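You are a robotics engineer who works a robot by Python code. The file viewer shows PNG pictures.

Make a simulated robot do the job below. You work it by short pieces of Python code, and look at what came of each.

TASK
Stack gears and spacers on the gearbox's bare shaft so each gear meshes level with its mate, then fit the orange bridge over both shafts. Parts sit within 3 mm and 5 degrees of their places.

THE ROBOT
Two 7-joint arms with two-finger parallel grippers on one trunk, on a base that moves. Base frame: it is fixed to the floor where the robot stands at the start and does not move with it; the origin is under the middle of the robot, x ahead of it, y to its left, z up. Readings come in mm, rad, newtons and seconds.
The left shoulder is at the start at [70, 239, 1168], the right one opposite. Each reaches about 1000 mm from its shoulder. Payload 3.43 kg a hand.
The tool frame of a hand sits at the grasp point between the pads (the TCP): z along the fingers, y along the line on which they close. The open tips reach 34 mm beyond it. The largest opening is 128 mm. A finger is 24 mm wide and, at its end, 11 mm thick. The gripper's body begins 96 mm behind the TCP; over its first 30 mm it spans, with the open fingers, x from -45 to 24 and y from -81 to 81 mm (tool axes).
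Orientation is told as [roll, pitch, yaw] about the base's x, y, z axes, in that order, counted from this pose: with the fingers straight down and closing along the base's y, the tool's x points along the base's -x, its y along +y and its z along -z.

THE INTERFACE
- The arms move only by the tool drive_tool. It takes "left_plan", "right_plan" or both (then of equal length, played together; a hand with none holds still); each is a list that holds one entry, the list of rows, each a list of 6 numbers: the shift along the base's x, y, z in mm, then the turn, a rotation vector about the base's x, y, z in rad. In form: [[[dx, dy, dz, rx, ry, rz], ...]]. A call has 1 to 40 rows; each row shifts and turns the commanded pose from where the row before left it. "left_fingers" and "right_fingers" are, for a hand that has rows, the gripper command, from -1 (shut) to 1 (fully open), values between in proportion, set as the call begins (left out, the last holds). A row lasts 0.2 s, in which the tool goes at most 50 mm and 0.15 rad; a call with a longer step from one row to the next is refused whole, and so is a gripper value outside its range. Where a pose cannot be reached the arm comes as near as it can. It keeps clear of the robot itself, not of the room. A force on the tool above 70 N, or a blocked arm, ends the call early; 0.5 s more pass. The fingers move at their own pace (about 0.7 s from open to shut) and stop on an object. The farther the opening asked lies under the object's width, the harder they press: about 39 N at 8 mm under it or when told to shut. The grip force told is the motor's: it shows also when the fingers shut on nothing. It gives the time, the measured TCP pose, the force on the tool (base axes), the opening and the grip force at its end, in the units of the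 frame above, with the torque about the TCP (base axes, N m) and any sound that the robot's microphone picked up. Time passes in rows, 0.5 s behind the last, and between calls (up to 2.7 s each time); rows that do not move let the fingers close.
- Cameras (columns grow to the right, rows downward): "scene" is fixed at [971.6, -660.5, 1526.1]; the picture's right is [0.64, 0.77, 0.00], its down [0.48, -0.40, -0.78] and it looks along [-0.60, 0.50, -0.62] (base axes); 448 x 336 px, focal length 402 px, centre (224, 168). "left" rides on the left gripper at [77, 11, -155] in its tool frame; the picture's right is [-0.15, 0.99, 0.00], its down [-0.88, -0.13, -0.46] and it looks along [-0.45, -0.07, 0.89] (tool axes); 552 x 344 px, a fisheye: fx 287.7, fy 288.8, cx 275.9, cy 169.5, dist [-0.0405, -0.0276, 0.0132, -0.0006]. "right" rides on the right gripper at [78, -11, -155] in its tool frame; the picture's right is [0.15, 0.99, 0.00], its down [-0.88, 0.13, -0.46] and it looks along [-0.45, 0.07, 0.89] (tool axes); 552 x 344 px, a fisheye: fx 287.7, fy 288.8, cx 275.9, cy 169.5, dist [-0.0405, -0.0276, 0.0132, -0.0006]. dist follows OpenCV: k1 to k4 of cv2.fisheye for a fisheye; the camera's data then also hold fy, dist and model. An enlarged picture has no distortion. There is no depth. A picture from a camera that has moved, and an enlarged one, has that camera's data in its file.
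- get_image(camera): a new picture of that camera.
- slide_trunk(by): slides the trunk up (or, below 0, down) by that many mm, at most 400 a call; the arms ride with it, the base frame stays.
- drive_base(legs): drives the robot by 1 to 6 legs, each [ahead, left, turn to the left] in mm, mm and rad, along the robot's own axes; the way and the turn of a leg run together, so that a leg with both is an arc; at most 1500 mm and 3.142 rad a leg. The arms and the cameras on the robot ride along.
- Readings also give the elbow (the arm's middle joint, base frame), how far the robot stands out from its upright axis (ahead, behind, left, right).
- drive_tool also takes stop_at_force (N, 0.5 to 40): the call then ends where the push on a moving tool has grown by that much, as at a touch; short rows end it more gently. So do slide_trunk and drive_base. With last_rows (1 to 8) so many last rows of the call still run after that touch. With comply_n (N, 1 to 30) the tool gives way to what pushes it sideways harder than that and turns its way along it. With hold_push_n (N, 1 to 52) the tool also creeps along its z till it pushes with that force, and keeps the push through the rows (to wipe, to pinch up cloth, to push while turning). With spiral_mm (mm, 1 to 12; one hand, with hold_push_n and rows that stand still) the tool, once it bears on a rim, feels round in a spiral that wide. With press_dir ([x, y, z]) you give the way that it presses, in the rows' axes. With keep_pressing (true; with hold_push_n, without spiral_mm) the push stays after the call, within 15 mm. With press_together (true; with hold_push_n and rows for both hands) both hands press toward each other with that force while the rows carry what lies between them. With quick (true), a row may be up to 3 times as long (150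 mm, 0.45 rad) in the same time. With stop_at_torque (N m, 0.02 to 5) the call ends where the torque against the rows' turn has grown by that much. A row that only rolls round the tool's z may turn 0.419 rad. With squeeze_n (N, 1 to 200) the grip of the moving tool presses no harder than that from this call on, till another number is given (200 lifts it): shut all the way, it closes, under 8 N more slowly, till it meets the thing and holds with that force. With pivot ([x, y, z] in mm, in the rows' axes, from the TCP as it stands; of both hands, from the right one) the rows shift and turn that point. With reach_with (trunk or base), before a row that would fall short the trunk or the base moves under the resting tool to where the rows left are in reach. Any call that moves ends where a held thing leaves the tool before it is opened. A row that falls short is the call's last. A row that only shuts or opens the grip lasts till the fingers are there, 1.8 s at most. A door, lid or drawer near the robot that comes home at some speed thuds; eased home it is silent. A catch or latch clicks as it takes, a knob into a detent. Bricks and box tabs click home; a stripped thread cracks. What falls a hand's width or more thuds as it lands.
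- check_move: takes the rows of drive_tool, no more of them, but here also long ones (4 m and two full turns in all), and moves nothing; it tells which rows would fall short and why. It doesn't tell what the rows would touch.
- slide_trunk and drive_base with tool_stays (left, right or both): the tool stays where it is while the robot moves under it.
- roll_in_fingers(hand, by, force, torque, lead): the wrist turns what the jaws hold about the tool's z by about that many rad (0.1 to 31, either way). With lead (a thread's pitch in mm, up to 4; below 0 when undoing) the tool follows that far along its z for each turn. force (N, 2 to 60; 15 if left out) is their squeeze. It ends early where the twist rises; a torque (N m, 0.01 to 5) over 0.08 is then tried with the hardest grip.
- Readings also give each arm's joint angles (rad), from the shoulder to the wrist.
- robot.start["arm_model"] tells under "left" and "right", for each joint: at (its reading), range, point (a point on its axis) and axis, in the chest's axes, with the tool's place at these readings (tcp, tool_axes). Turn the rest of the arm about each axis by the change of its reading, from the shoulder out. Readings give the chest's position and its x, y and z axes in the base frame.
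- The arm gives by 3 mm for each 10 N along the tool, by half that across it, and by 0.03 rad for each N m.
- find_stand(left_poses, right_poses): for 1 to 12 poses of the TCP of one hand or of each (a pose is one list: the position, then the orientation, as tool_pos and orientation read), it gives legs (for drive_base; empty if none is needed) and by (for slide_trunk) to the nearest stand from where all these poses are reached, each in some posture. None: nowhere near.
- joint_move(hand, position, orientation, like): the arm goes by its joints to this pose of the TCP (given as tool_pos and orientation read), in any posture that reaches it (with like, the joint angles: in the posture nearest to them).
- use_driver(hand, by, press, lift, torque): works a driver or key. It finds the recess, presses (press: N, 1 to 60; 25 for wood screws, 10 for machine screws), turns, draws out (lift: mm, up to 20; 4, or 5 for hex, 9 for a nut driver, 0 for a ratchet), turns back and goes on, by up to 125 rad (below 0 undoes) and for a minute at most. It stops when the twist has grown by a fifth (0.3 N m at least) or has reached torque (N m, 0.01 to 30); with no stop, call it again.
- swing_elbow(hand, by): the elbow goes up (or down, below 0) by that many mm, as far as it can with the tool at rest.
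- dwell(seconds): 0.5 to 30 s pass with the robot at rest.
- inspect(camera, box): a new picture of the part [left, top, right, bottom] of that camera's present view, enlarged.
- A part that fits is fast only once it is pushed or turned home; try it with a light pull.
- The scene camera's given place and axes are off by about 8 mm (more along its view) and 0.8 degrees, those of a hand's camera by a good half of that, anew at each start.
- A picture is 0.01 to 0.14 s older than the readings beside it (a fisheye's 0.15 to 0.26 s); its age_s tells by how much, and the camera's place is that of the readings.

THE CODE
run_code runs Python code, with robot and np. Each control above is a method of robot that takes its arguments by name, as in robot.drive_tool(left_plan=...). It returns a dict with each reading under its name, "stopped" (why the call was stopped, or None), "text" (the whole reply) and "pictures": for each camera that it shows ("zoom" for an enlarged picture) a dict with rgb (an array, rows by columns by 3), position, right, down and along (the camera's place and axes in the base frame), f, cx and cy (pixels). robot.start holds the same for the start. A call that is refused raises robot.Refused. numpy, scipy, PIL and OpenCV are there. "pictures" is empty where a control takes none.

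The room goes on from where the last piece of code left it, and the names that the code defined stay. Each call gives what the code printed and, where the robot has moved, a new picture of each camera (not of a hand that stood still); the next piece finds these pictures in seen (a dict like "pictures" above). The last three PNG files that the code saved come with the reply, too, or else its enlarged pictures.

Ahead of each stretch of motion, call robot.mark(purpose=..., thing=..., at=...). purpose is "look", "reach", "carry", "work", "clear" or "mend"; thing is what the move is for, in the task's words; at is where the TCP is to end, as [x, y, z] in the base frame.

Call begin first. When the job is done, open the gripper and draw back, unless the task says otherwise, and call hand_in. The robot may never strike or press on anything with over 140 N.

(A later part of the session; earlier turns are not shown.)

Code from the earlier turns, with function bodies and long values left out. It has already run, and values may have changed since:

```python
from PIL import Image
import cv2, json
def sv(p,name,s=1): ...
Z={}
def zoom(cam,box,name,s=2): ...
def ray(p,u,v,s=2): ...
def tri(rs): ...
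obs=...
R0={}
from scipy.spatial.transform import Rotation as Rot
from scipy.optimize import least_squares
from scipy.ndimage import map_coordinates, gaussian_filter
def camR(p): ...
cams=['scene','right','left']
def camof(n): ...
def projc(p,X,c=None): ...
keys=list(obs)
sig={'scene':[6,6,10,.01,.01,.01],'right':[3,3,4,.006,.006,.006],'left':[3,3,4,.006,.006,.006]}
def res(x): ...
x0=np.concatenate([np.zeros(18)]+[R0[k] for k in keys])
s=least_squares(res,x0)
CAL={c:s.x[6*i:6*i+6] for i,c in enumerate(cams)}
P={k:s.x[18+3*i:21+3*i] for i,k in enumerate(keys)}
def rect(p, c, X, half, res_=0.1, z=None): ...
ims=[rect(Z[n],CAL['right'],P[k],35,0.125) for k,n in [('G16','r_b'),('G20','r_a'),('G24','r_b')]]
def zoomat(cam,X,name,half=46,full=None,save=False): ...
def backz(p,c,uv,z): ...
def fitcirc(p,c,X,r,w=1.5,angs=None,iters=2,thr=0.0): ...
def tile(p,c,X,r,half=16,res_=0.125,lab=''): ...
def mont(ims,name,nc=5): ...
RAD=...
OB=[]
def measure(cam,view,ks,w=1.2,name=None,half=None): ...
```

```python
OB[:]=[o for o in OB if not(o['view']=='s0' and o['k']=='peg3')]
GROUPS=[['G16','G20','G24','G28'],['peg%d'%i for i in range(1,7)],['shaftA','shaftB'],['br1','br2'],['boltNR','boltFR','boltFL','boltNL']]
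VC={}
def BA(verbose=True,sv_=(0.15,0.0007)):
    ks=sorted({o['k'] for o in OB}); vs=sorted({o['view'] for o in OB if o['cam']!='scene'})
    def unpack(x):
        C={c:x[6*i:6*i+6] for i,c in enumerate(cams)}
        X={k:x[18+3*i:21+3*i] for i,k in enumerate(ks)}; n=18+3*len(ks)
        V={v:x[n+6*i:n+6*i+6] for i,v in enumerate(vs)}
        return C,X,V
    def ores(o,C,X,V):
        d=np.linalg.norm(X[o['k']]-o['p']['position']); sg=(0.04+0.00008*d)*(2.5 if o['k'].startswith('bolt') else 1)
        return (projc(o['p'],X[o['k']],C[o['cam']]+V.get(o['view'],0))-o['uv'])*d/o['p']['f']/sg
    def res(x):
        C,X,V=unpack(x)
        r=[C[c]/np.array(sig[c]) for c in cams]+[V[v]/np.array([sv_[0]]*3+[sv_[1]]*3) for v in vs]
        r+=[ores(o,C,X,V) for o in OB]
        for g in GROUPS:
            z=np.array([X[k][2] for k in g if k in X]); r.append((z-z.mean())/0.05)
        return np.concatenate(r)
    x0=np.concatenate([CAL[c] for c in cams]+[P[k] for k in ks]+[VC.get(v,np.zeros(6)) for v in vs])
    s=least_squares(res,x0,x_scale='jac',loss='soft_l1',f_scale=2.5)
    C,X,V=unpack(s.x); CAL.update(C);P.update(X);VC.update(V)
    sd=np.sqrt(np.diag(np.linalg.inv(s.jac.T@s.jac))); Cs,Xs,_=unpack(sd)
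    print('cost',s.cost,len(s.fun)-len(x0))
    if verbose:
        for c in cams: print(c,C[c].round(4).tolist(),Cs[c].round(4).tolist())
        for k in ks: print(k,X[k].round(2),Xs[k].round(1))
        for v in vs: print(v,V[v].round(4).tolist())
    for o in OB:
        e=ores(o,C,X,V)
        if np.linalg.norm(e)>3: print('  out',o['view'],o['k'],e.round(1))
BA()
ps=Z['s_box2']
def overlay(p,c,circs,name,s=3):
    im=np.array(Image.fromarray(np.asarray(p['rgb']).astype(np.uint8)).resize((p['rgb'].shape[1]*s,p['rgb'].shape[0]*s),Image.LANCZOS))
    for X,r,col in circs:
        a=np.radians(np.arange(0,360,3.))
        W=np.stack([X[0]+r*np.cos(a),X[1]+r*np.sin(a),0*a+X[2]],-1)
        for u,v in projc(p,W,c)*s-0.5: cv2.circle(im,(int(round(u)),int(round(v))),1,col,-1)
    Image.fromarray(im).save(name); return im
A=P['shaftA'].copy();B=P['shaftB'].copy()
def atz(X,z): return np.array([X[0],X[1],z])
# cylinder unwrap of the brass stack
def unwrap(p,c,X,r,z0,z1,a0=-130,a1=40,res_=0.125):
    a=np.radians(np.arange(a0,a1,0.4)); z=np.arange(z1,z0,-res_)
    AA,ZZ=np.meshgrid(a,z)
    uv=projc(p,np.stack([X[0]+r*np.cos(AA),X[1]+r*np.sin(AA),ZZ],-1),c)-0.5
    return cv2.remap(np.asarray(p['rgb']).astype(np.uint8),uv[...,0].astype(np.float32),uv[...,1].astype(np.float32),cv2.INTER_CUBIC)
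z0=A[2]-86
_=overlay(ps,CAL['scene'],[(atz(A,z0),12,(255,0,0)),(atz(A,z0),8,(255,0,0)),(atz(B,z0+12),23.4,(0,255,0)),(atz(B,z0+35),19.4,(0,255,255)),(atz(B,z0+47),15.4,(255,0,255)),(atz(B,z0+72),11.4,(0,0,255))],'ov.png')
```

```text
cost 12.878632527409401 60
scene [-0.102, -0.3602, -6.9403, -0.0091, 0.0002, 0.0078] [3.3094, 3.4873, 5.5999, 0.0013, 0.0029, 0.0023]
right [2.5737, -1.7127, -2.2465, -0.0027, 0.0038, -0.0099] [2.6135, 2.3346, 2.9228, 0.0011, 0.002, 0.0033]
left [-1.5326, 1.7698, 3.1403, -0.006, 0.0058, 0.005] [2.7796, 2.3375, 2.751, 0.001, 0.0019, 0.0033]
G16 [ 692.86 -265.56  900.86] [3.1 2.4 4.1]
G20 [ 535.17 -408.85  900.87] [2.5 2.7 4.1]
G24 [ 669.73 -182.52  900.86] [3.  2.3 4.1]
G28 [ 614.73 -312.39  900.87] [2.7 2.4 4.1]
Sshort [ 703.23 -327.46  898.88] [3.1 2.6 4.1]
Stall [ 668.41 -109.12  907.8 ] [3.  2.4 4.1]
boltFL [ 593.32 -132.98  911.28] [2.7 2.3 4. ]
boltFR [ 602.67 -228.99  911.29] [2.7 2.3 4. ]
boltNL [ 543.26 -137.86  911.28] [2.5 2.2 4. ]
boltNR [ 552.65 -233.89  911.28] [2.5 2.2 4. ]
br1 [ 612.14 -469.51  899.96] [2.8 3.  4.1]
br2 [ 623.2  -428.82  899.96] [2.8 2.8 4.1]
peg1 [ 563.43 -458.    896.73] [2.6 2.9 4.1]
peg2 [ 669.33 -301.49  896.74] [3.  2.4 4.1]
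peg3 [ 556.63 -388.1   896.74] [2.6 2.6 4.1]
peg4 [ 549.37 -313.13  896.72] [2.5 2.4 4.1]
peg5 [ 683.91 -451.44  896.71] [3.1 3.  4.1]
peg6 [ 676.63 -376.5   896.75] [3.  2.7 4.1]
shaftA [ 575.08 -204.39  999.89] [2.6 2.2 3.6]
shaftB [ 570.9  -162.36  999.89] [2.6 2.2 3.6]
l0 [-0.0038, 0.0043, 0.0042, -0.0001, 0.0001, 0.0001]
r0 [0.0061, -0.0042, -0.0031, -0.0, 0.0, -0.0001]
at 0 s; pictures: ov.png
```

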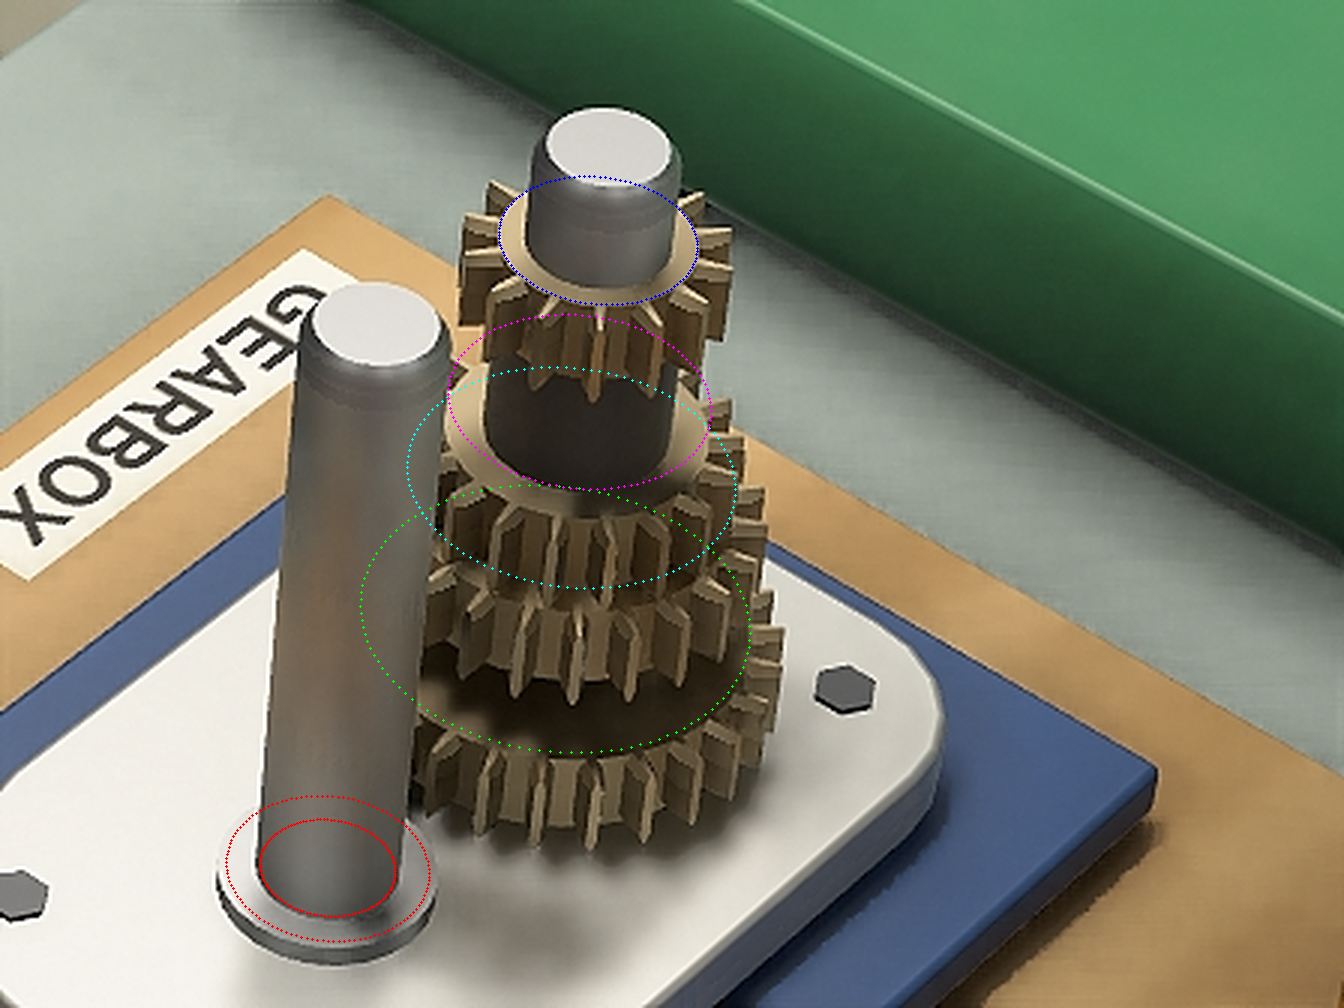

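```python
pl=zoomat('left',atz(B,955),'l_B'); pr=zoomat('right',atz(B,930),'r_B')
LV={26:A[2]-74.5,22:A[2]-54.3,18:A[2]-43.2,14:A[2]-14.1}
for N,z in LV.items():
    Xs,rs,qs,_=fitcirc(ps,CAL['scene'],atz(B,z),N-2.5,1.0,angs=np.arange(-110,30,2.))
    Xl,rl,ql,_=fitcirc(pl,CAL['left'],atz(B,z),N-2.5,1.0,angs=np.arange(20,200,2.))
    print(N,(Xs-atz(B,z)).round(2),round(rs,2),round(qs,2),(Xl-atz(B,z)).round(2),round(rl,2),round(ql,2))
def polar(p,c,X,r0,r1,a0=-180,a1=180,da=0.25,dr=0.1):
    a=np.radians(np.arange(a0,a1,da)); r=np.arange(r1,r0,-dr)
    AA,RR=np.meshgrid(a,r)
    uv=projc(p,np.stack([X[0]+RR*np.cos(AA),X[1]+RR*np.sin(AA),0*AA+X[2]],-1),c)-0.5
    return cv2.remap(np.asarray(p['rgb']).astype(np.uint8),uv[...,0].astype(np.float32),uv[...,1].astype(np.float32),cv2.INTER_CUBIC)
def phase(p,c,X,N,a0=-180,a1=180,r0=-2.0,r1=0.3,ch=None):
    a1=a0+np.floor((a1-a0)/(360/N)+1e-6)*360/N
    im=polar(p,c,X,N+r0,N+r1,a0,a1).astype(float)
    g=(im.mean(-1) if ch is None else im@np.array(ch)).mean(0); a=np.radians(np.arange(a0,a1,0.25))
    ph=np.arange(0,360/N,0.1); sc=[]
    for f in ph:
        d=((np.degrees(a)-f+180/N)%(360/N)-180/N)*np.pi/180*N
        w=np.exp(-d**2/(2*0.35**2)); w2=np.exp(-d**2/(2*1.0**2)); sc.append((g*w).sum()/w.sum()-(g*w2).sum()/w2.sum())
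    return ph[int(np.argmax(sc))],max(sc)
def gtile(p,c,X,N,ph,half=32,res_=0.2):
    im=rect(p,c,X,half,res_).copy(); n=im.shape[0]//2
    for a in np.radians(ph+np.arange(N)*360/N):
        cv2.circle(im,(int(round(n+(N-1)*np.sin(a)/res_)),int(round(n+(N-1)*np.cos(a)/res_))),1,(255,0,0),-1)
    return im
ims=[];ims2=[];BPH={}
angAB=np.degrees(np.arctan2(*(B-A)[1::-1])); print('A->B',angAB)
for N,z in LV.items():
    f1,s1=phase(ps,CAL['scene'],atz(B,z),N,-100,30); f2,s2=phase(pl,CAL['left'],atz(B,z),N,30,220)
    BPH[N]=f2
    print(N,round(f1,1),round(s1,1),round(f2,1),round(s2,1),'tooth offset from B->A line',round((f2-(angAB-180)+180/N)%(360/N)-180/N,1))
    ims.append(gtile(ps,CAL['scene'],atz(B,z),N,f1)); ims2.append(gtile(pl,CAL['left'],atz(B,z),N,f2))
ims3=[];GPH={}
for N in (16,20,24,28):
    k='G%d'%N
    f1,s1=phase(Z['s0_'+k],CAL['scene'],P[k],N,ch=[0,0,1]); f2,s2=phase(Z['r0_'+k],CAL['right'],P[k],N,ch=[-1,0,1])
    GPH[N]=f1
    print(k,round(f1,1),round(s1,1),round(f2,1),round(s2,1)); ims3.append(gtile(Z['s0_'+k],CAL['scene'],P[k],N,f1))
mont(ims+ims2+ims3,'ph.png',4)
sv(Z['s0_G16'],'g16.png',3); sv(pl,'lB.png',2)
```

```text
26 [ 0.07 -0.2   0.  ] 23.85 0.63 [-0.28  0.31  0.  ] 23.46 0.56
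22 [-0.06 -0.05  0.  ] 19.93 0.5 [-0.09  0.24  0.  ] 19.59 0.53
18 [ 0.21 -0.27  0.  ] 15.58 0.74 [-0.07  0.12  0.  ] 15.6 0.8
14 [-0.01 -0.04  0.  ] 11.62 0.76 [0.01 0.05 0.  ] 11.56 0.88
A->B 95.68128607349597
26 0.3 2.6 5.4 18.6 tooth offset from B->A line 6.6
22 5.6 19.3 5.4 24.1 tooth offset from B->A line 7.9
18 5.8 13.0 5.3 25.3 tooth offset from B->A line 9.6
14 5.6 50.4 5.4 30.3 tooth offset from B->A line 12.6
G16 15.0 78.5 14.8 10.4
G20 12.4 82.0 12.4 10.4
G24 11.3 66.5 11.2 7.7
G28 0.7 86.9 0.8 12.1
at 0 s; pictures: ph.png, g16.png, lB.png
```

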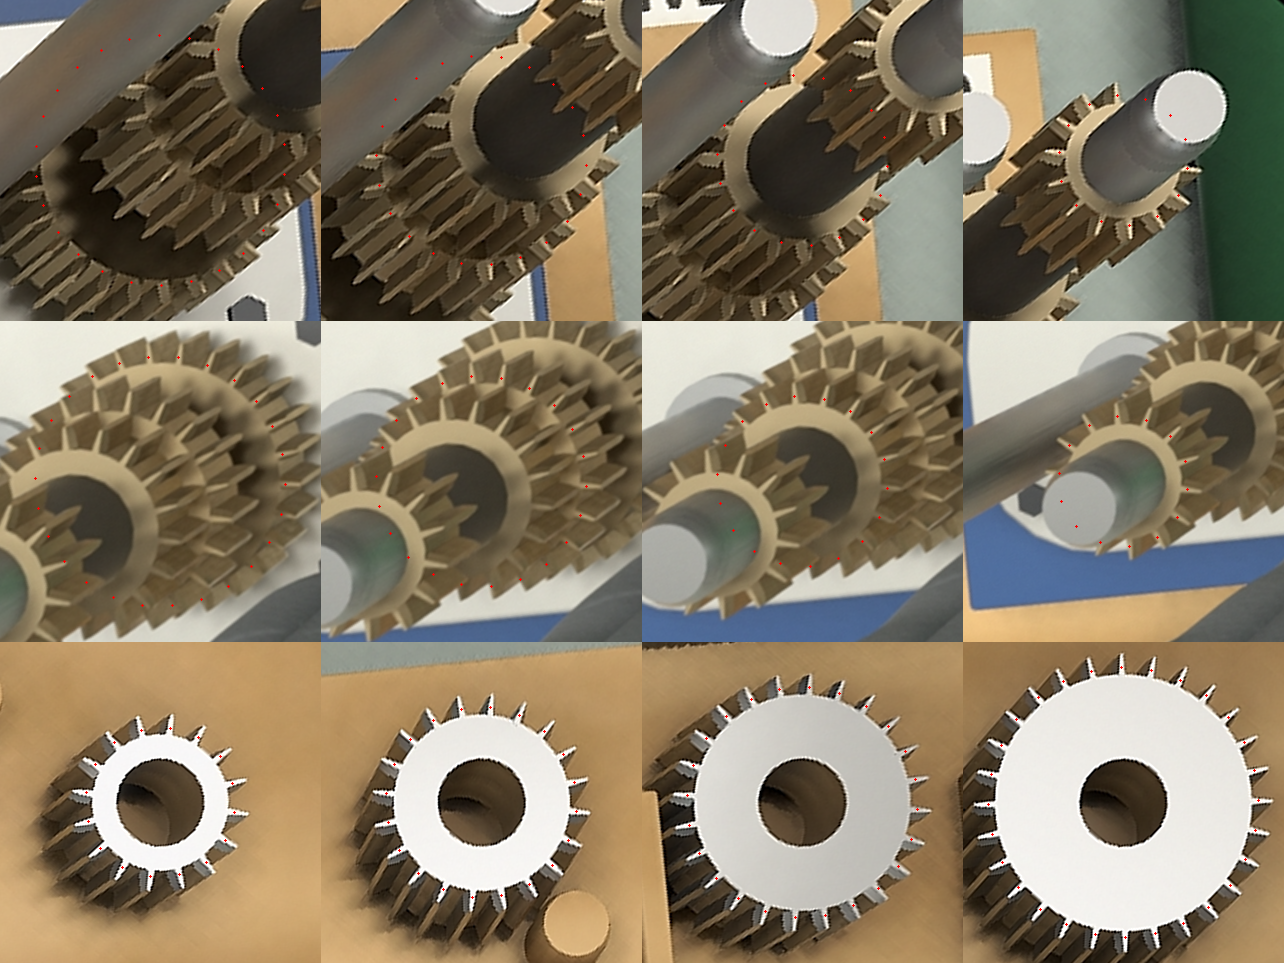

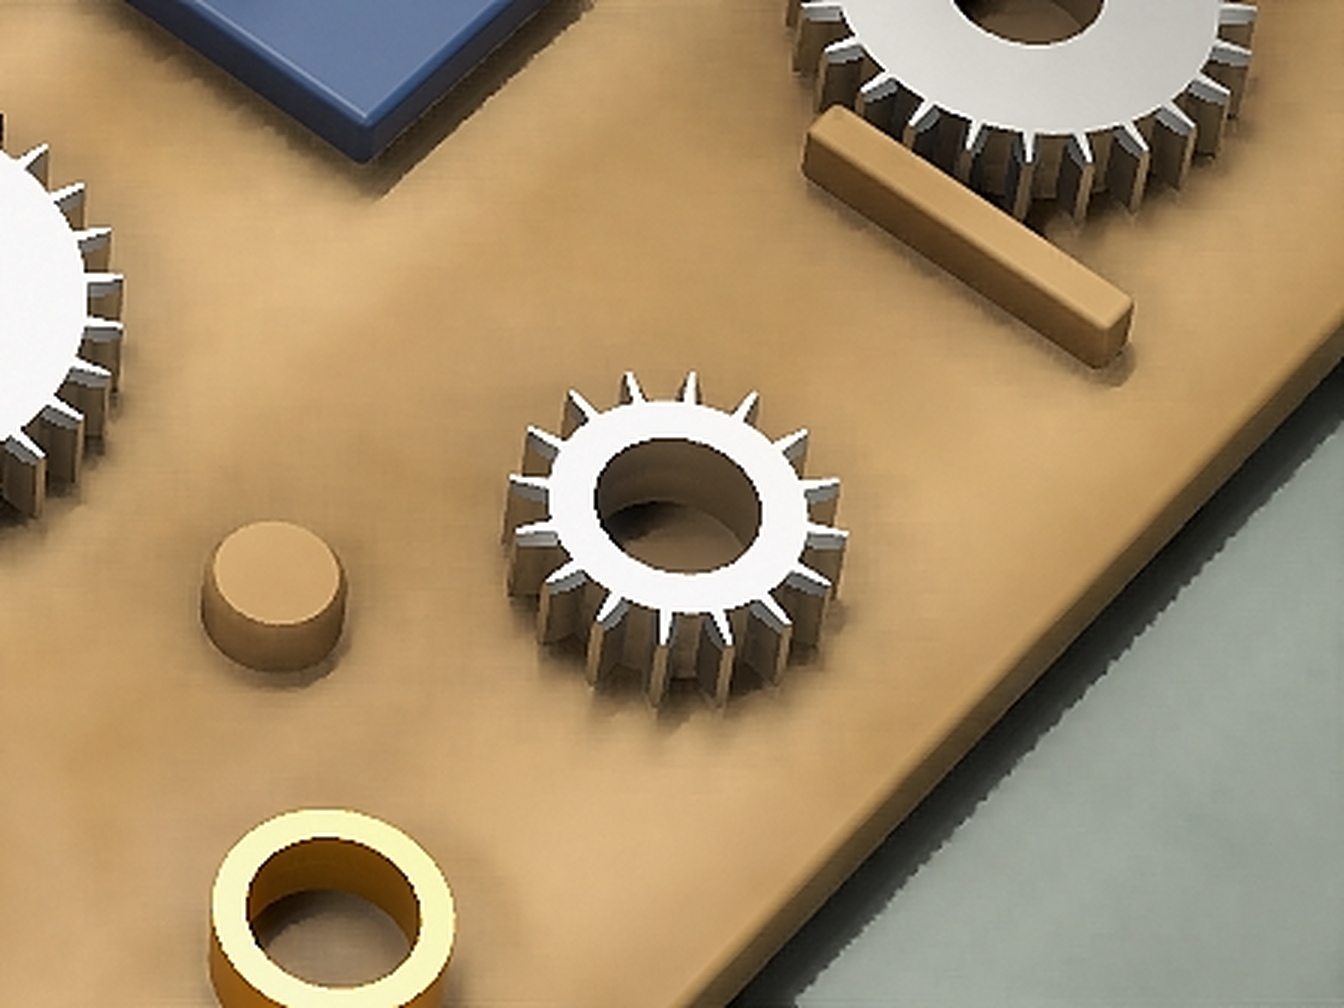

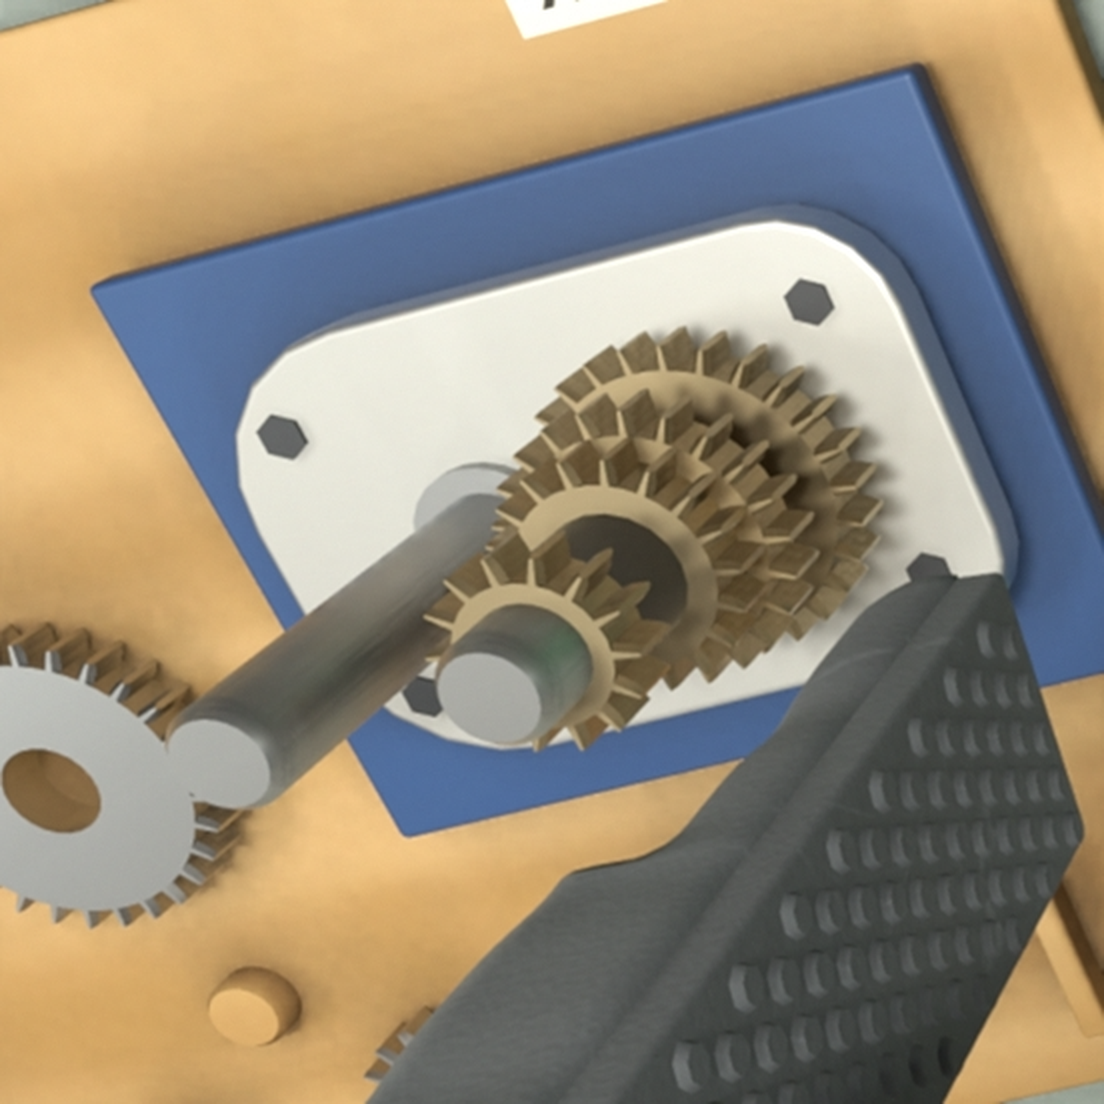

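```python
S=dict(robot.start)
def Rof(o): return Rot.from_euler('xyz',o)
def Ryaw(th): return Rot.from_euler('z',np.radians(th-90))
def fing(w): return float(np.clip(w/64-1,-1,1))
def plan(pts,Rt,p0=None,R0_=None,vmax=42,wmax=0.13,rot_span=(0,1),nmin=2,blend=25):
    p0=np.array(S['right_tool_pos'] if p0 is None else p0,float)
    R0_=Rof(S['right_orientation']) if R0_ is None else R0_
    W=[p0]+[np.array(p,float) for p in pts]
    path=[W[0]]
    for i in range(1,len(W)-1):
        a,b,c=W[i-1],W[i],W[i+1]; la,lc=np.linalg.norm(a-b),np.linalg.norm(c-b)
        q0=b+(a-b)/la*min(blend,la/2); q1=b+(c-b)/lc*min(blend,lc/2)
        path+=[(1-t)**2*q0+2*t*(1-t)*b+t*t*q1 for t in np.linspace(0,1,12)]
    path=np.array(path+[W[-1]]); L=np.r_[0,np.cumsum(np.linalg.norm(np.diff(path,axis=0),axis=1)+1e-9)]
    rv=(Rt*R0_.inv()).as_rotvec() if Rt is not None else np.zeros(3)
    for n in range(nmin,41):
        t=(np.arange(n)+.5)/n; v=np.minimum(1,np.minimum(t,1-t)/0.25); s=np.r_[0,np.cumsum(v)]/v.sum()
        Q=np.stack([np.interp(s*L[-1],L,path[:,k]) for k in range(3)],1)
        u=np.clip((s-rot_span[0])/(rot_span[1]-rot_span[0]),0,1)
        rows=np.hstack([np.diff(Q,axis=0),np.outer(np.diff(u),rv)])
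        if np.linalg.norm(rows[:,:3],axis=1).max()<=vmax and np.linalg.norm(rows[:,3:],axis=1).max()<=wmax: break
    return rows.tolist()
def show(r):
    print({k:r.get(k) for k in ['time','stopped','right_tool_pos','right_orientation','right_force','right_wrist_torque','right_width','right_grip_force']})
    for l in r['text'].split('\n'):
        if l.split(':')[0] not in robot.start: print('   >',l)
def drive(rows,**kw):
    r=robot.drive_tool(right_plan=[[list(map(float,x)) for x in rows]],**kw); S.update(r); show(r); return r
H1=atz(P['G16'],1000)
rows=plan([H1+[-20,-8,60],H1],Ryaw(3.7),rot_span=(0,0.9))
print(len(rows))
print(robot.check_move(right_plan=[rows])['text'])
seq=[(H1,3.7),(atz(P['G16'],925),3.7),(atz(A,1050),16.85),(atz(A,950),16.85),(atz(A,1050),16.85),(atz(P['Sshort'],925),5.6),(atz(P['G20'],925),-14.6),(atz(P['G24'],925),3.8),(atz(P['Stall'],925),5.6),(atz(P['Stall'],1050),5.6),(atz(A,1050),5.6),(atz(P['G28'],925),-18.5),(atz(P['br1'],925),-15)]
rr=[];p=np.array(S['right_tool_pos']);th=90
for q,t in seq: rr.append(list(q-p)+[0,0,np.radians(t-th)]);p=q;th=t
print(robot.check_move(right_plan=[[list(map(float,x)) for x in rr]])['text'])
```

```text
18
every row is in reach
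right hand would fall short: row 2, 8, 9, 10, 11 (row 2: joint 1, 2 at its end (1 is at the shoulder); short by 59.0 mm and 0.0 rad; another posture of the arm reaches the last pose; with reach_with the robot looks for a place from which the rows are in reach)
at 0 s; pictures: scene
```

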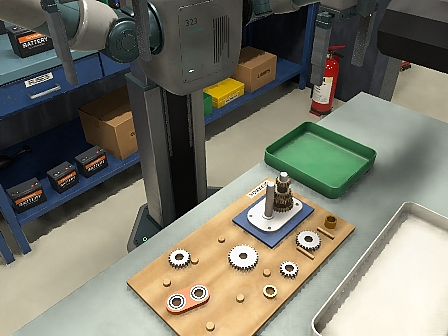

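```python
AM=robot.start['arm_model']
def FK(q,hand='right',st=None):
    st=st or S; m=AM[hand]; R=np.eye(3); t=np.zeros(3); J=[]
    for i in range(7):
        a=np.array(m['axis'][i]);a=a/np.linalg.norm(a);p=np.array(m['point'][i])
        J.append(R@p+t)
        Ri=Rot.from_rotvec(a*(q[i]-m['at'][i])).as_matrix()
        t=R@(p-Ri@p)+t; R=R@Ri
    C=np.array(st['chest axes']).T; c=np.array(st['chest position'])
    return c+C@(R@np.array(m['tcp'])+t), C@R@np.array(m['tool_axes']).T, [c+C@j for j in J]
T0=np.diag([-1.,1,-1])
q0=np.array(S['right_joint angles']); p_,R_,J_=FK(q0); print(p_,R_.round(3),J_[3])
rg=np.array(AM['right']['range']); mid=rg.mean(1); hw=(rg[:,1]-rg[:,0])/2
def IK(p,th,qs,w=0.3):
    Rt=Ryaw(th).as_matrix()@T0
    def f(q):
        a,R,J=FK(q); return np.r_[a-p,300*Rot.from_matrix(R@Rt.T).as_rotvec(),w*(q-qs),w*2*((q-mid)/hw)**3]
    s=least_squares(f,np.clip(qs,rg[:,0]+.01,rg[:,1]-.01),bounds=(rg[:,0],rg[:,1]))
    return s.x,np.linalg.norm(s.fun[:6])
for off,q7 in ((0,0),(180,2.5),(180,-2.5)):
    q=np.array([1.2,0.5,-1.0,1.0,-1.0,1.5,q7]); print('off',off)
    for p,t in seq:
        q,e=IK(p,t+off,q); print(p.round(),t,q.round(2),round(e,1),FK(q)[2][3].round())
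print(robot.find_stand(right_poses=[list(map(float,p))+[0,0,float(np.radians(t-90))] for p,t in seq[:12]])['text'])
```

```text
[ 343.55932478 -389.31755407 1257.27521335] [[-1.    -0.     0.003]
 [-0.     1.     0.001]
 [-0.003  0.    -1.   ]] [  95.71309085 -600.24902123 1399.42504607]
off 0
[ 693. -266. 1000.] 3.7 [ 1.72  0.65 -1.64  1.41 -1.46  1.61 -0.88] 0.0 [ 427. -473. 1219.]
[ 693. -266.  925.] 3.7 [ 1.66  0.65 -1.74  1.43 -1.49  1.47 -0.87] 0.0 [ 429. -474. 1193.]
[ 575. -204. 1050.] 16.85 [ 1.94  0.7  -1.76  1.84 -1.29  1.54 -0.76] 0.0 [ 397. -492. 1286.]
[ 575. -204.  950.] 16.85 [ 1.77  0.71 -1.8   1.89 -1.46  1.43 -0.71] 0.0 [ 409. -496. 1230.]
[ 575. -204. 1050.] 16.85 [ 1.95  0.7  -1.79  1.84 -1.28  1.53 -0.76] 0.0 [ 396. -491. 1291.]
[ 703. -327.  925.] 5.6 [ 1.69  0.71 -1.8   1.36 -1.45  1.44 -1.05] 0.0 [ 413. -496. 1201.]
[ 535. -409.  925.] -14.6 [ 1.69  1.16 -1.74  1.93 -1.55  1.5  -0.55] 0.0 [ 271. -619. 1186.]
[ 670. -183.  925.] 3.8 [ 1.67  0.55 -1.75  1.52 -1.48  1.45 -0.68] 0.0 [ 450. -437. 1199.]
[ 668. -109.  925.] 5.6 [ 1.68  0.41 -1.77  1.48 -1.45  1.43 -0.62] 0.0 [ 474. -382. 1206.]
[ 668. -109. 1050.] 5.6 [ 1.89  0.39 -1.78  1.43 -1.27  1.53 -0.67] 0.0 [ 459. -375. 1289.]
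[ 575. -204. 1050.] 5.6 [ 1.97  0.7  -1.81  1.84 -1.27  1.52 -0.57] 0.0 [ 395. -490. 1295.]
[ 615. -312.  925.] -18.5 [ 1.73  0.86 -1.82  1.73 -1.49  1.43 -0.39] 0.0 [ 372. -543. 1207.]
[ 612. -470.  925.] -15 [ 1.68  1.07 -1.75  1.58 -1.52  1.49 -0.81] 0.0 [ 302. -601. 1188.]
off 180
[ 693. -266. 1000.] 3.7 [ 1.73  0.65 -1.66  1.41 -1.45  1.6   2.26] 0.0 [ 426. -473. 1222.]
[ 693. -266.  925.] 3.7 [ 1.67  0.65 -1.75  1.43 -1.48  1.46  2.27] 0.0 [ 429. -474. 1196.]
[ 575. -204. 1050.] 16.85 [ 1.97  0.7  -1.81  1.84 -1.27  1.52  2.38] 0.0 [ 395. -490. 1295.]
[ 575. -204.  950.] 16.85 [ 1.8   0.71 -1.84  1.89 -1.44  1.41  2.42] 0.0 [ 409. -494. 1237.]
[ 575. -204. 1050.] 16.85 [ 1.99  0.69 -1.83  1.84 -1.26  1.5   2.37] 0.0 [ 393. -489. 1301.]
[ 703. -327.  925.] 5.6 [ 1.7   0.71 -1.83  1.36 -1.43  1.43  2.09] 0.0 [ 413. -495. 1205.]
[ 535. -409.  925.] -14.6 [ 1.7   1.16 -1.76  1.93 -1.55  1.49  2.59] 0.0 [ 271. -619. 1187.]
[ 670. -183.  925.] 3.8 [ 1.68  0.55 -1.77  1.52 -1.47  1.44  2.46] 0.0 [ 450. -436. 1203.]
[ 668. -109.  925.] 5.6 [ 1.7   0.41 -1.8   1.48 -1.43  1.4   2.52] 0.0 [ 473. -381. 1212.]
[ 668. -109. 1050.] 5.6 [ 1.92  0.39 -1.84  1.43 -1.23  1.49  2.46] 0.0 [ 456. -372. 1301.]
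[ 575. -204. 1050.] 5.6 [ 2.02  0.69 -1.89  1.84 -1.24  1.46  2.56] 0.0 [ 391. -487. 1311.]
[ 615. -312.  925.] -18.5 [ 1.76  0.85 -1.87  1.73 -1.47  1.4   2.75] 0.0 [ 372. -541. 1216.]
[ 612. -470.  925.] -15 [ 1.7   1.07 -1.78  1.58 -1.51  1.47  2.33] 0.0 [ 302. -600. 1191.]
off 180
[ 693. -266. 1000.] 3.7 [ 2.25  0.46 -2.57  2.04 -1.8   0.76 -3.  ] 172.2 [ 391. -415. 1392.]
[ 693. -266.  925.] 3.7 [ 2.11  0.47 -2.57  1.98 -1.88  0.74 -3.  ] 153.3 [ 418. -417. 1346.]
[ 575. -204. 1050.] 16.85 [ 2.45  0.36 -2.57  2.34 -1.78  0.7  -3.  ] 155.9 [ 350. -373. 1465.]
[ 575. -204.  950.] 16.85 [ 2.25  0.37 -2.57  2.27 -1.88  0.73 -3.  ] 123.9 [ 403. -379. 1400.]
[ 575. -204. 1050.] 16.85 [ 2.45  0.36 -2.57  2.34 -1.78  0.7  -3.  ] 155.9 [ 350. -373. 1465.]
[ 703. -327.  925.] 5.6 [ 2.09  0.57 -2.57  1.99 -2.    0.78 -3.  ] 178.0 [ 405. -456. 1328.]
[ 535. -409.  925.] -14.6 [ 2.22  0.89 -2.57  2.24 -1.8   1.05 -3.  ] 111.0 [ 313. -561. 1316.]
[ 670. -183.  925.] 3.8 [ 2.14  0.32 -2.57  1.98 -1.75  0.66 -3.  ] 127.3 [ 431. -357. 1368.]
[ 668. -109.  925.] 5.6 [ 2.16  0.17 -2.57  1.94 -1.67  0.58 -3.  ] 121.1 [ 440. -295. 1380.]
[ 668. -109. 1050.] 5.6 [ 2.03  0.42 -1.95  1.95 -1.57  1.26 -3.  ] 156.3 [ 438. -385. 1335.]
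[ 575. -204. 1050.] 5.6 [ 1.51  0.59 -1.13  2.13 -1.48  2.01 -3.  ] 128.3 [ 442. -454. 1160.]
[ 615. -312.  925.] -18.5 [ 2.18  0.62 -2.57  2.03 -1.61  0.85 -3.  ] 90.9 [ 380. -475. 1351.]
[ 612. -470.  925.] -15 [ 2.15  0.89 -2.57  2.06 -1.89  1.01 -3.  ] 156.4 [ 322. -560. 1301.]
legs: [[75.0, 0.0, 0.0]]
by: 0.0
at 0 s; pictures: scene
```

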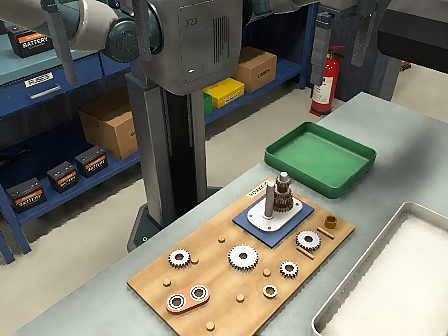

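```python
for off in (0,180):
  for p,t in seq:
    r=robot.find_stand(right_poses=[list(map(float,p))+[0,0,float(np.radians(t-90+off))]])
    print(off,p.round(),t,r['text'].replace('\n',' '))
```

```text
0 [ 693. -266. 1000.] 3.7 legs: [[75.0, 0.0, 0.0]] by: 0.0
0 [ 693. -266.  925.] 3.7 legs: [] by: 0.0
0 [ 575. -204. 1050.] 16.85 legs: [] by: 0.0
0 [ 575. -204.  950.] 16.85 legs: [] by: 0.0
0 [ 575. -204. 1050.] 16.85 legs: [] by: 0.0
0 [ 703. -327.  925.] 5.6 legs: [[75.0, 0.0, 0.0]] by: 0.0
0 [ 535. -409.  925.] -14.6 legs: [] by: 0.0
0 [ 670. -183.  925.] 3.8 legs: [] by: 0.0
0 [ 668. -109.  925.] 5.6 legs: [] by: 0.0
0 [ 668. -109. 1050.] 5.6 legs: [] by: 100.0
0 [ 575. -204. 1050.] 5.6 legs: [] by: 0.0
0 [ 615. -312.  925.] -18.5 legs: [] by: 0.0
0 [ 612. -470.  925.] -15 legs: [] by: 0.0
180 [ 693. -266. 1000.] 3.7 legs: [[75.0, 0.0, 0.0]] by: 0.0
180 [ 693. -266.  925.] 3.7 legs: [] by: 0.0
180 [ 575. -204. 1050.] 16.85 legs: [] by: 0.0
180 [ 575. -204.  950.] 16.85 legs: [] by: 0.0
180 [ 575. -204. 1050.] 16.85 legs: [] by: 0.0
180 [ 703. -327.  925.] 5.6 legs: [[75.0, 0.0, 0.0]] by: 0.0
180 [ 535. -409.  925.] -14.6 legs: [] by: 0.0
180 [ 670. -183.  925.] 3.8 legs: [] by: 0.0
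180 [ 668. -109.  925.] 5.6 legs: [] by: 0.0
180 [ 668. -109. 1050.] 5.6 legs: [] by: 100.0
180 [ 575. -204. 1050.] 5.6 legs: [] by: 0.0
180 [ 615. -312.  925.] -18.5 legs: [] by: 0.0
180 [ 612. -470.  925.] -15 legs: [] by: 0.0
at 0 s; pictures: scene
```

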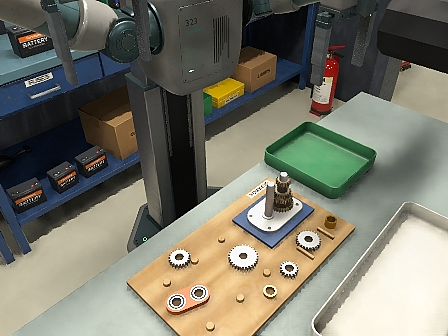

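```python
H1=atz(P['G16'],1005)
q1,e=IK(H1,3.7,np.array([1.6,0.62,-1.4,1.41,-1.5,1.7,-0.88]));print(q1.round(2),e)
for t in np.linspace(0,1,11):
    p,R,J=FK(q0+(q1-q0)*t); print(round(t,1),p.round(),R[:,2].round(2),R[:,0].round(2),J[3].round())
```

```text
[ 1.76  0.65 -1.69  1.41 -1.42  1.59 -0.88] 0.0005526909939826815
0.0 [ 344. -389. 1257.] [ 0.  0. -1.] [-1. -0. -0.] [  96. -600. 1399.]
0.1 [ 357. -443. 1235.] [ 0.06  0.15 -0.99] [-0.95  0.3  -0.01] [  69. -632. 1341.]
0.2 [ 376. -482. 1196.] [ 0.1   0.29 -0.95] [-0.85  0.53  0.07] [  64. -655. 1278.]
0.3 [ 404. -501. 1147.] [ 0.12  0.41 -0.91] [-0.72  0.66  0.21] [  80. -666. 1216.]
0.4 [ 443. -496. 1096.] [ 0.1   0.5  -0.86] [-0.59  0.73  0.35] [ 115. -667. 1163.]
0.5 [ 489. -468. 1051.] [ 0.06  0.55 -0.84] [-0.48  0.75  0.46] [ 166. -656. 1125.]
0.6 [ 536. -424. 1016.] [-0.    0.55 -0.84] [-0.37  0.78  0.51] [ 226. -635. 1107.]
0.7 [ 580. -372.  993.] [-0.06  0.5  -0.87] [-0.29  0.82  0.49] [ 288. -605. 1110.]
0.8 [ 620. -322.  983.] [-0.09  0.39 -0.92] [-0.22  0.89  0.4 ] [ 346. -567. 1133.]
0.9 [ 656. -285.  986.] [-0.07  0.22 -0.97] [-0.15  0.96  0.23] [ 394. -522. 1175.]
1.0 [ 693. -266. 1005.] [ 0.  0. -1.] [-0.06  1.    0.  ] [ 426. -472. 1231.]
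at 0 s; pictures: none, as the robot has not moved
```

```python
H1=atz(P['G16'],1015)
q1,e=IK(H1,3.7,q1)
def mark(purpose,thing,at): robot.mark(purpose=purpose,thing=thing,at=[float(x) for x in at])
mark('reach','smallest gear',H1)
r=robot.joint_move(hand='right',position=[float(x) for x in H1],orientation=[0,0,float(np.radians(3.7-90))],like=[float(x) for x in q1])
S.update(r); print(r['text'])
```

```text
time: 6.2
left_tool_pos: [521.7, 35.0, 1177.3]
left_orientation: [0.003, 0.003, 0.002]
left_force: [-0.4, -0.4, 0.4]
left_wrist_torque: [-0.01, -0.01, -0.01]
left_width: 128.0
left_grip_force: 0.0
left_joint angles: [1.909, 0.342, -1.333, 1.735, -1.187, 1.85, -1.653]
left_elbow: [455.4, 353.9, 1312.6]
right_tool_pos: [692.8, -265.4, 1014.2]
right_orientation: [0.003, 0.004, -1.503]
right_force: [-0.6, -1.0, 0.0]
right_wrist_torque: [-0.02, 0.01, -0.02]
right_width: 128.1
right_grip_force: 0.1
right_joint angles: [1.803, 0.654, -1.728, 1.429, -1.389, 1.576, -0.876]
right_elbow: [420.3, -476.9, 1244.5]
trunk travel left (down, up): [-648.0, 292.0]
robot x, y, heading: [0.1, 1.1, 0.001]
stands out: [775.0, 299.0, 422.0, 555.0]
chest position: [5.2, -0.4, 1166.9]
chest axes: [[1.0, 0.0, -0.0046], [0.0, 1.0, 0.0008], [0.0046, -0.0008, 1.0]]
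at 6 s; pictures: scene, right
```

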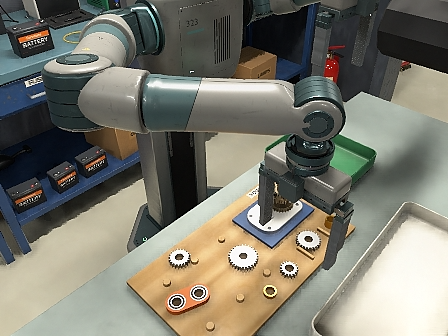

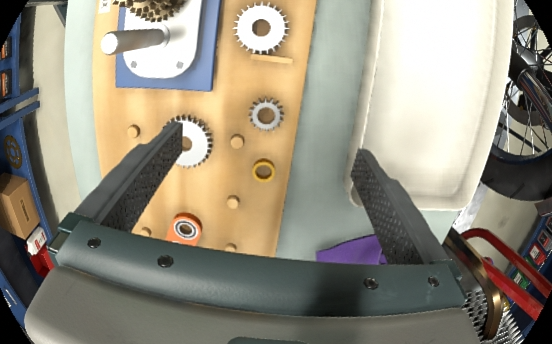

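```python
def coarse(p,c,X,r,span=7):
    res_=0.15; im=rect(p,c,X,span+r+1,res_).astype(np.float32); im=gaussian_filter(im,(1.5,1.5,0))
    gx=np.gradient(im,axis=0);gy=np.gradient(im,axis=1); n=(im.shape[0]-1)/2
    m=int(span/res_); sc=np.zeros((2*m+1,2*m+1))
    for a in np.radians(np.arange(0,360,6)):
        i=int(round(n+r*np.cos(a)/res_));j=int(round(n+r*np.sin(a)/res_))
        g=gx[i-m:i+m+1,j-m:j+m+1]*np.cos(a)+gy[i-m:i+m+1,j-m:j+m+1]*np.sin(a)
        sc+=np.sqrt(np.linalg.norm(g,axis=-1))
    i,j=np.unravel_index(sc.argmax(),sc.shape)
    return np.array(X)+[(i-m)*res_,(j-m)*res_,0]
RAD.update(br1=13.97,br2=13.97,G16=8.78,G20=8.78,G24=8.78,G28=8.78,Sshort=8.78,Stall=8.78,shaftA=7.04,shaftB=7.04)
def measure(cam,view,ks,span=6,name=None,half=None,qmin=0.5):
    full=robot.get_image(camera=cam)['pictures'][cam]; ims=[]
    for k in ks:
        p=zoomat(cam,P[k],f'{view}_{k}',half=half or (46 if cam!='scene' else 37),full=full)
        X=coarse(p,CAL[cam],P[k],RAD[k],span)
        X,r,q,pts=fitcirc(p,CAL[cam],X,RAD[k],0.6)
        print(view,k,(X-P[k]).round(2),round(r,2),round(q,2))
        OB[:]=[o for o in OB if not(o['view']==view and o['k']==k)]
        if q>qmin: OB.append(dict(view=view,cam=cam,k=k,p=p,uv=projc(p,X,CAL[cam]),q=q))
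        ims.append(tile(p,CAL[cam],X,r,lab=k))
    mont(ims,(name or view)+'.png')
measure('right','r1',['shaftA','G16','G24','Sshort','br2','peg2','peg4','peg6','boltNR','boltFR'],qmin=0.4)
BA()
```

```text
r1 shaftA [6.16 0.25 0.  ] 7.1 0.28
r1 G16 [-6.   -1.29  0.  ] 8.93 1.0
r1 G24 [-6.43 -0.59  0.  ] 8.91 1.0
r1 Sshort [-5.79 -1.83  0.  ] 8.92 1.0
r1 br2 [-6.17 -2.9   0.  ] 14.2 1.0
r1 peg2 [-6.14 -1.61  0.  ] 6.59 1.0
r1 peg4 [-1.65  0.33  0.  ] 6.47 0.32
r1 peg6 [-5.91 -2.31  0.  ] 6.6 1.0
r1 boltNR [-7.11 -1.3   0.  ] 3.73 0.78
r1 boltFR [-6.92 -1.2   0.  ] 3.78 0.71
cost 17.234176574935862 76
scene [-1.4228, -3.8228, 0.4394, -0.0086, 0.0005, 0.0082] [1.4779, 2.2477, 1.7834, 0.0013, 0.0027, 0.0021]
right [4.9304, -1.5416, -1.8249, -0.0023, 0.0025, -0.0086] [1.095, 1.3346, 2.3303, 0.0009, 0.0017, 0.003]
left [-4.1439, 0.8155, 2.4517, -0.0062, 0.0053, 0.0054] [1.2279, 1.847, 2.5094, 0.0009, 0.0017, 0.003]
G16 [ 688.72 -265.1   905.5 ] [0.9 0.6 2.6]
G20 [ 532.52 -406.88  905.51] [0.5 0.4 2.6]
G24 [ 665.81 -182.85  905.49] [1.1 0.7 2.6]
G28 [ 611.34 -311.42  905.51] [0.7 0.5 2.6]
Sshort [ 698.94 -326.41  903.54] [0.7 0.6 2.6]
Stall [ 664.57 -110.21  912.36] [1.4 0.8 2.6]
boltFL [ 590.18 -133.72  915.79] [1.3 0.8 2.6]
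boltFR [ 599.39 -228.87  915.79] [1.  0.6 2.6]
boltNL [ 540.68 -138.59  915.79] [1.3 0.8 2.6]
boltNR [ 549.98 -233.68  915.78] [1.  0.6 2.6]
br1 [ 608.7  -467.    904.61] [0.4 0.3 2.6]
br2 [ 619.7  -426.74  904.61] [0.4 0.4 2.6]
peg1 [ 560.48 -455.57  901.41] [0.4 0.4 2.6]
peg2 [ 665.39 -300.66  901.42] [0.8 0.6 2.6]
peg3 [ 553.78 -386.34  901.43] [0.5 0.4 2.6]
peg4 [ 546.63 -312.1   901.4 ] [0.7 0.5 2.6]
peg5 [ 679.78 -449.16  901.39] [0.4 0.5 2.6]
peg6 [ 672.59 -374.95  901.44] [0.6 0.5 2.6]
shaftA [ 572.12 -204.43 1003.53] [1.  0.6 2.6]
shaftB [ 568.   -162.82 1003.53] [1.2 0.7 2.6]
l0 [-0.0091, 0.002, 0.0033, -0.0001, 0.0001, 0.0001]
r0 [0.0067, 0.0033, -0.0117, -0.0002, 0.0004, -0.001]
r1 [0.0036, -0.0071, 0.0092, 0.0002, -0.0004, 0.0008]
at 6 s; pictures: r1.png
```

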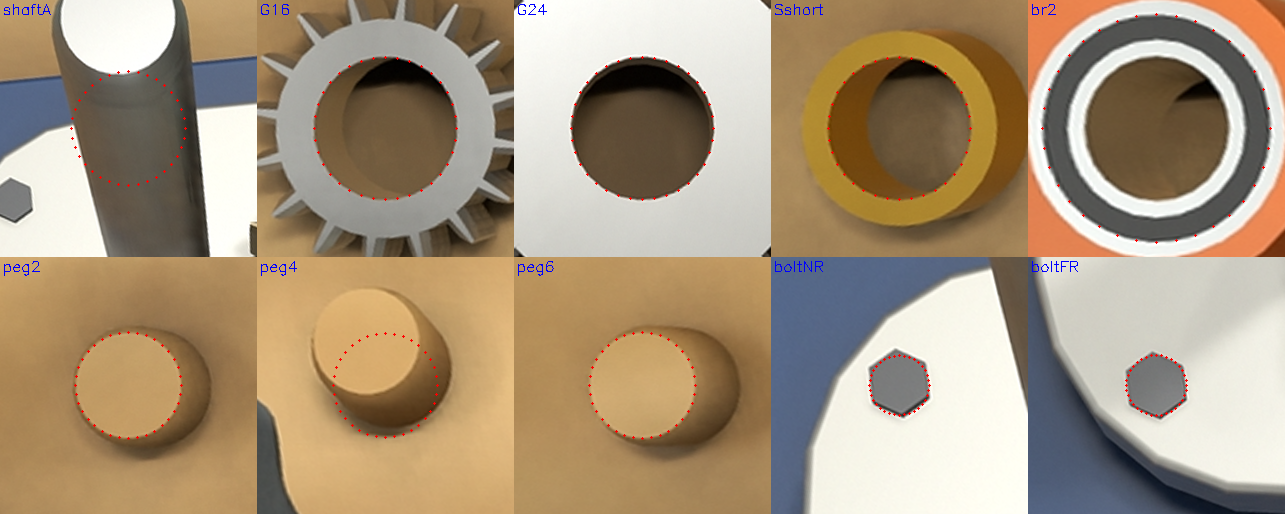

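```python
measure('right','r1',['shaftA','G16','G24','Sshort','br2','peg2','peg4','peg6','boltNR','boltFR'],span=3,qmin=0.4)
BA()
def tool2w(pt,st=None):
    st=st or S
    return np.array(st['right_tool_pos'])+np.asarray(pt,float)@(Rof(st['right_orientation']).as_matrix()@T0).T
def w2tool(X,st=None):
    st=st or S
    return (np.asarray(X)-np.array(st['right_tool_pos']))@(Rof(st['right_orientation']).as_matrix()@T0)
def ovpts(p,c,W,s=2):
    im=np.array(Image.fromarray(np.asarray(p['rgb']).astype(np.uint8)).resize((p['rgb'].shape[1]*s,p['rgb'].shape[0]*s),Image.LANCZOS))
    for u,v in projc(p,W,c)*s-0.5: cv2.circle(im,(int(round(u)),int(round(v))),2,(255,0,0),-1)
    return im
ims=[];ims2=[]
for sg in (-1,1):
    W=tool2w([[x,sg*y,34] for x in(-12,12) for y in (64,75)])
    p=zoomat('scene',W.mean(0),'s_tip%d'%sg,half=37); ims.append(ovpts(p,CAL['scene'],W)); print((projc(p,W,CAL['scene'])*2).round())
    p=zoomat('right',W.mean(0),'r_tip%d'%sg,half=46); ims2.append(ovpts(p,CAL['right'],W,1)); print((projc(p,W,CAL['right'])).round())
mont(ims,'tips.png',2); mont(ims2,'tips2.png',2)
```

```text
r1 shaftA [-0.1  -0.19  0.  ] 6.97 1.0
r1 G16 [ 0.05 -0.01  0.  ] 8.76 1.0
r1 G24 [-0.06 -0.03  0.  ] 8.74 1.0
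r1 Sshort [ 0.16 -0.07  0.  ] 8.77 1.0
r1 br2 [ 0.19 -0.12  0.  ] 13.93 1.0
r1 peg2 [ 0.16 -0.11  0.  ] 6.48 1.0
r1 peg4 [ 0.04 -0.3   0.  ] 6.48 0.97
r1 peg6 [ 0.17 -0.1   0.  ] 6.48 1.0
r1 boltNR [-0.18 -0.18  0.  ] 3.77 0.58
r1 boltFR [-0.05 -0.11  0.  ] 3.71 0.65
cost 17.338822603359784 80
scene [-1.4248, -3.9185, 0.4978, -0.0087, 0.0005, 0.0082] [1.4584, 2.2203, 1.7772, 0.0012, 0.0026, 0.0021]
right [4.8411, -1.6304, -1.7381, -0.0026, 0.0027, -0.0084] [1.0742, 1.304, 2.3259, 0.0007, 0.0016, 0.003]
left [-4.2798, 0.8894, 2.3808, -0.0062, 0.0054, 0.0055] [1.2101, 1.8462, 2.5003, 0.0009, 0.0017, 0.003]
G16 [ 688.69 -265.13  905.56] [0.9 0.6 2.6]
G20 [ 532.52 -406.89  905.57] [0.4 0.4 2.6]
G24 [ 665.8  -182.92  905.57] [1.1 0.7 2.6]
G28 [ 611.33 -311.46  905.58] [0.7 0.5 2.6]
Sshort [ 698.94 -326.45  903.61] [0.7 0.6 2.6]
Stall [ 664.57 -110.28  912.44] [1.4 0.8 2.6]
boltFL [ 590.22 -133.84  915.91] [1.3 0.8 2.6]
boltFR [ 599.4  -228.89  915.91] [1.  0.6 2.6]
boltNL [ 540.68 -138.64  915.91] [1.3 0.8 2.6]
boltNR [ 549.9  -233.7   915.91] [0.9 0.6 2.6]
br1 [ 608.69 -467.01  904.67] [0.4 0.3 2.6]
br2 [ 619.66 -426.73  904.66] [0.4 0.4 2.6]
peg1 [ 560.47 -455.57  901.48] [0.4 0.3 2.6]
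peg2 [ 665.42 -300.72  901.48] [0.8 0.5 2.6]
peg3 [ 553.78 -386.36  901.49] [0.5 0.4 2.6]
peg4 [ 546.65 -312.17  901.47] [0.7 0.5 2.6]
peg5 [ 679.75 -449.17  901.45] [0.4 0.4 2.6]
peg6 [ 672.57 -374.97  901.5 ] [0.6 0.5 2.6]
shaftA [ 572.12 -204.49 1003.6 ] [1.  0.6 2.6]
shaftB [ 568.01 -162.9  1003.59] [1.2 0.7 2.6]
l0 [-0.0093, 0.0022, 0.0033, -0.0001, 0.0001, 0.0001]
r0 [0.0067, 0.0036, -0.012, -0.0001, 0.0004, -0.0011]
r1 [0.0035, -0.0076, 0.0096, 0.0, -0.0004, 0.0009]
[[426. 398.]
 [372. 360.]
 [530. 316.]
 [476. 279.]]
[[341. 377.]
 [266. 366.]
 [342. 222.]
 [263. 210.]]
[[358. 361.]
 [426. 408.]
 [459. 261.]
 [526. 306.]]
[[196. 349.]
 [270. 360.]
 [244. 196.]
 [322. 207.]]
at 6 s; pictures: r1.png, tips.png, tips2.png
```

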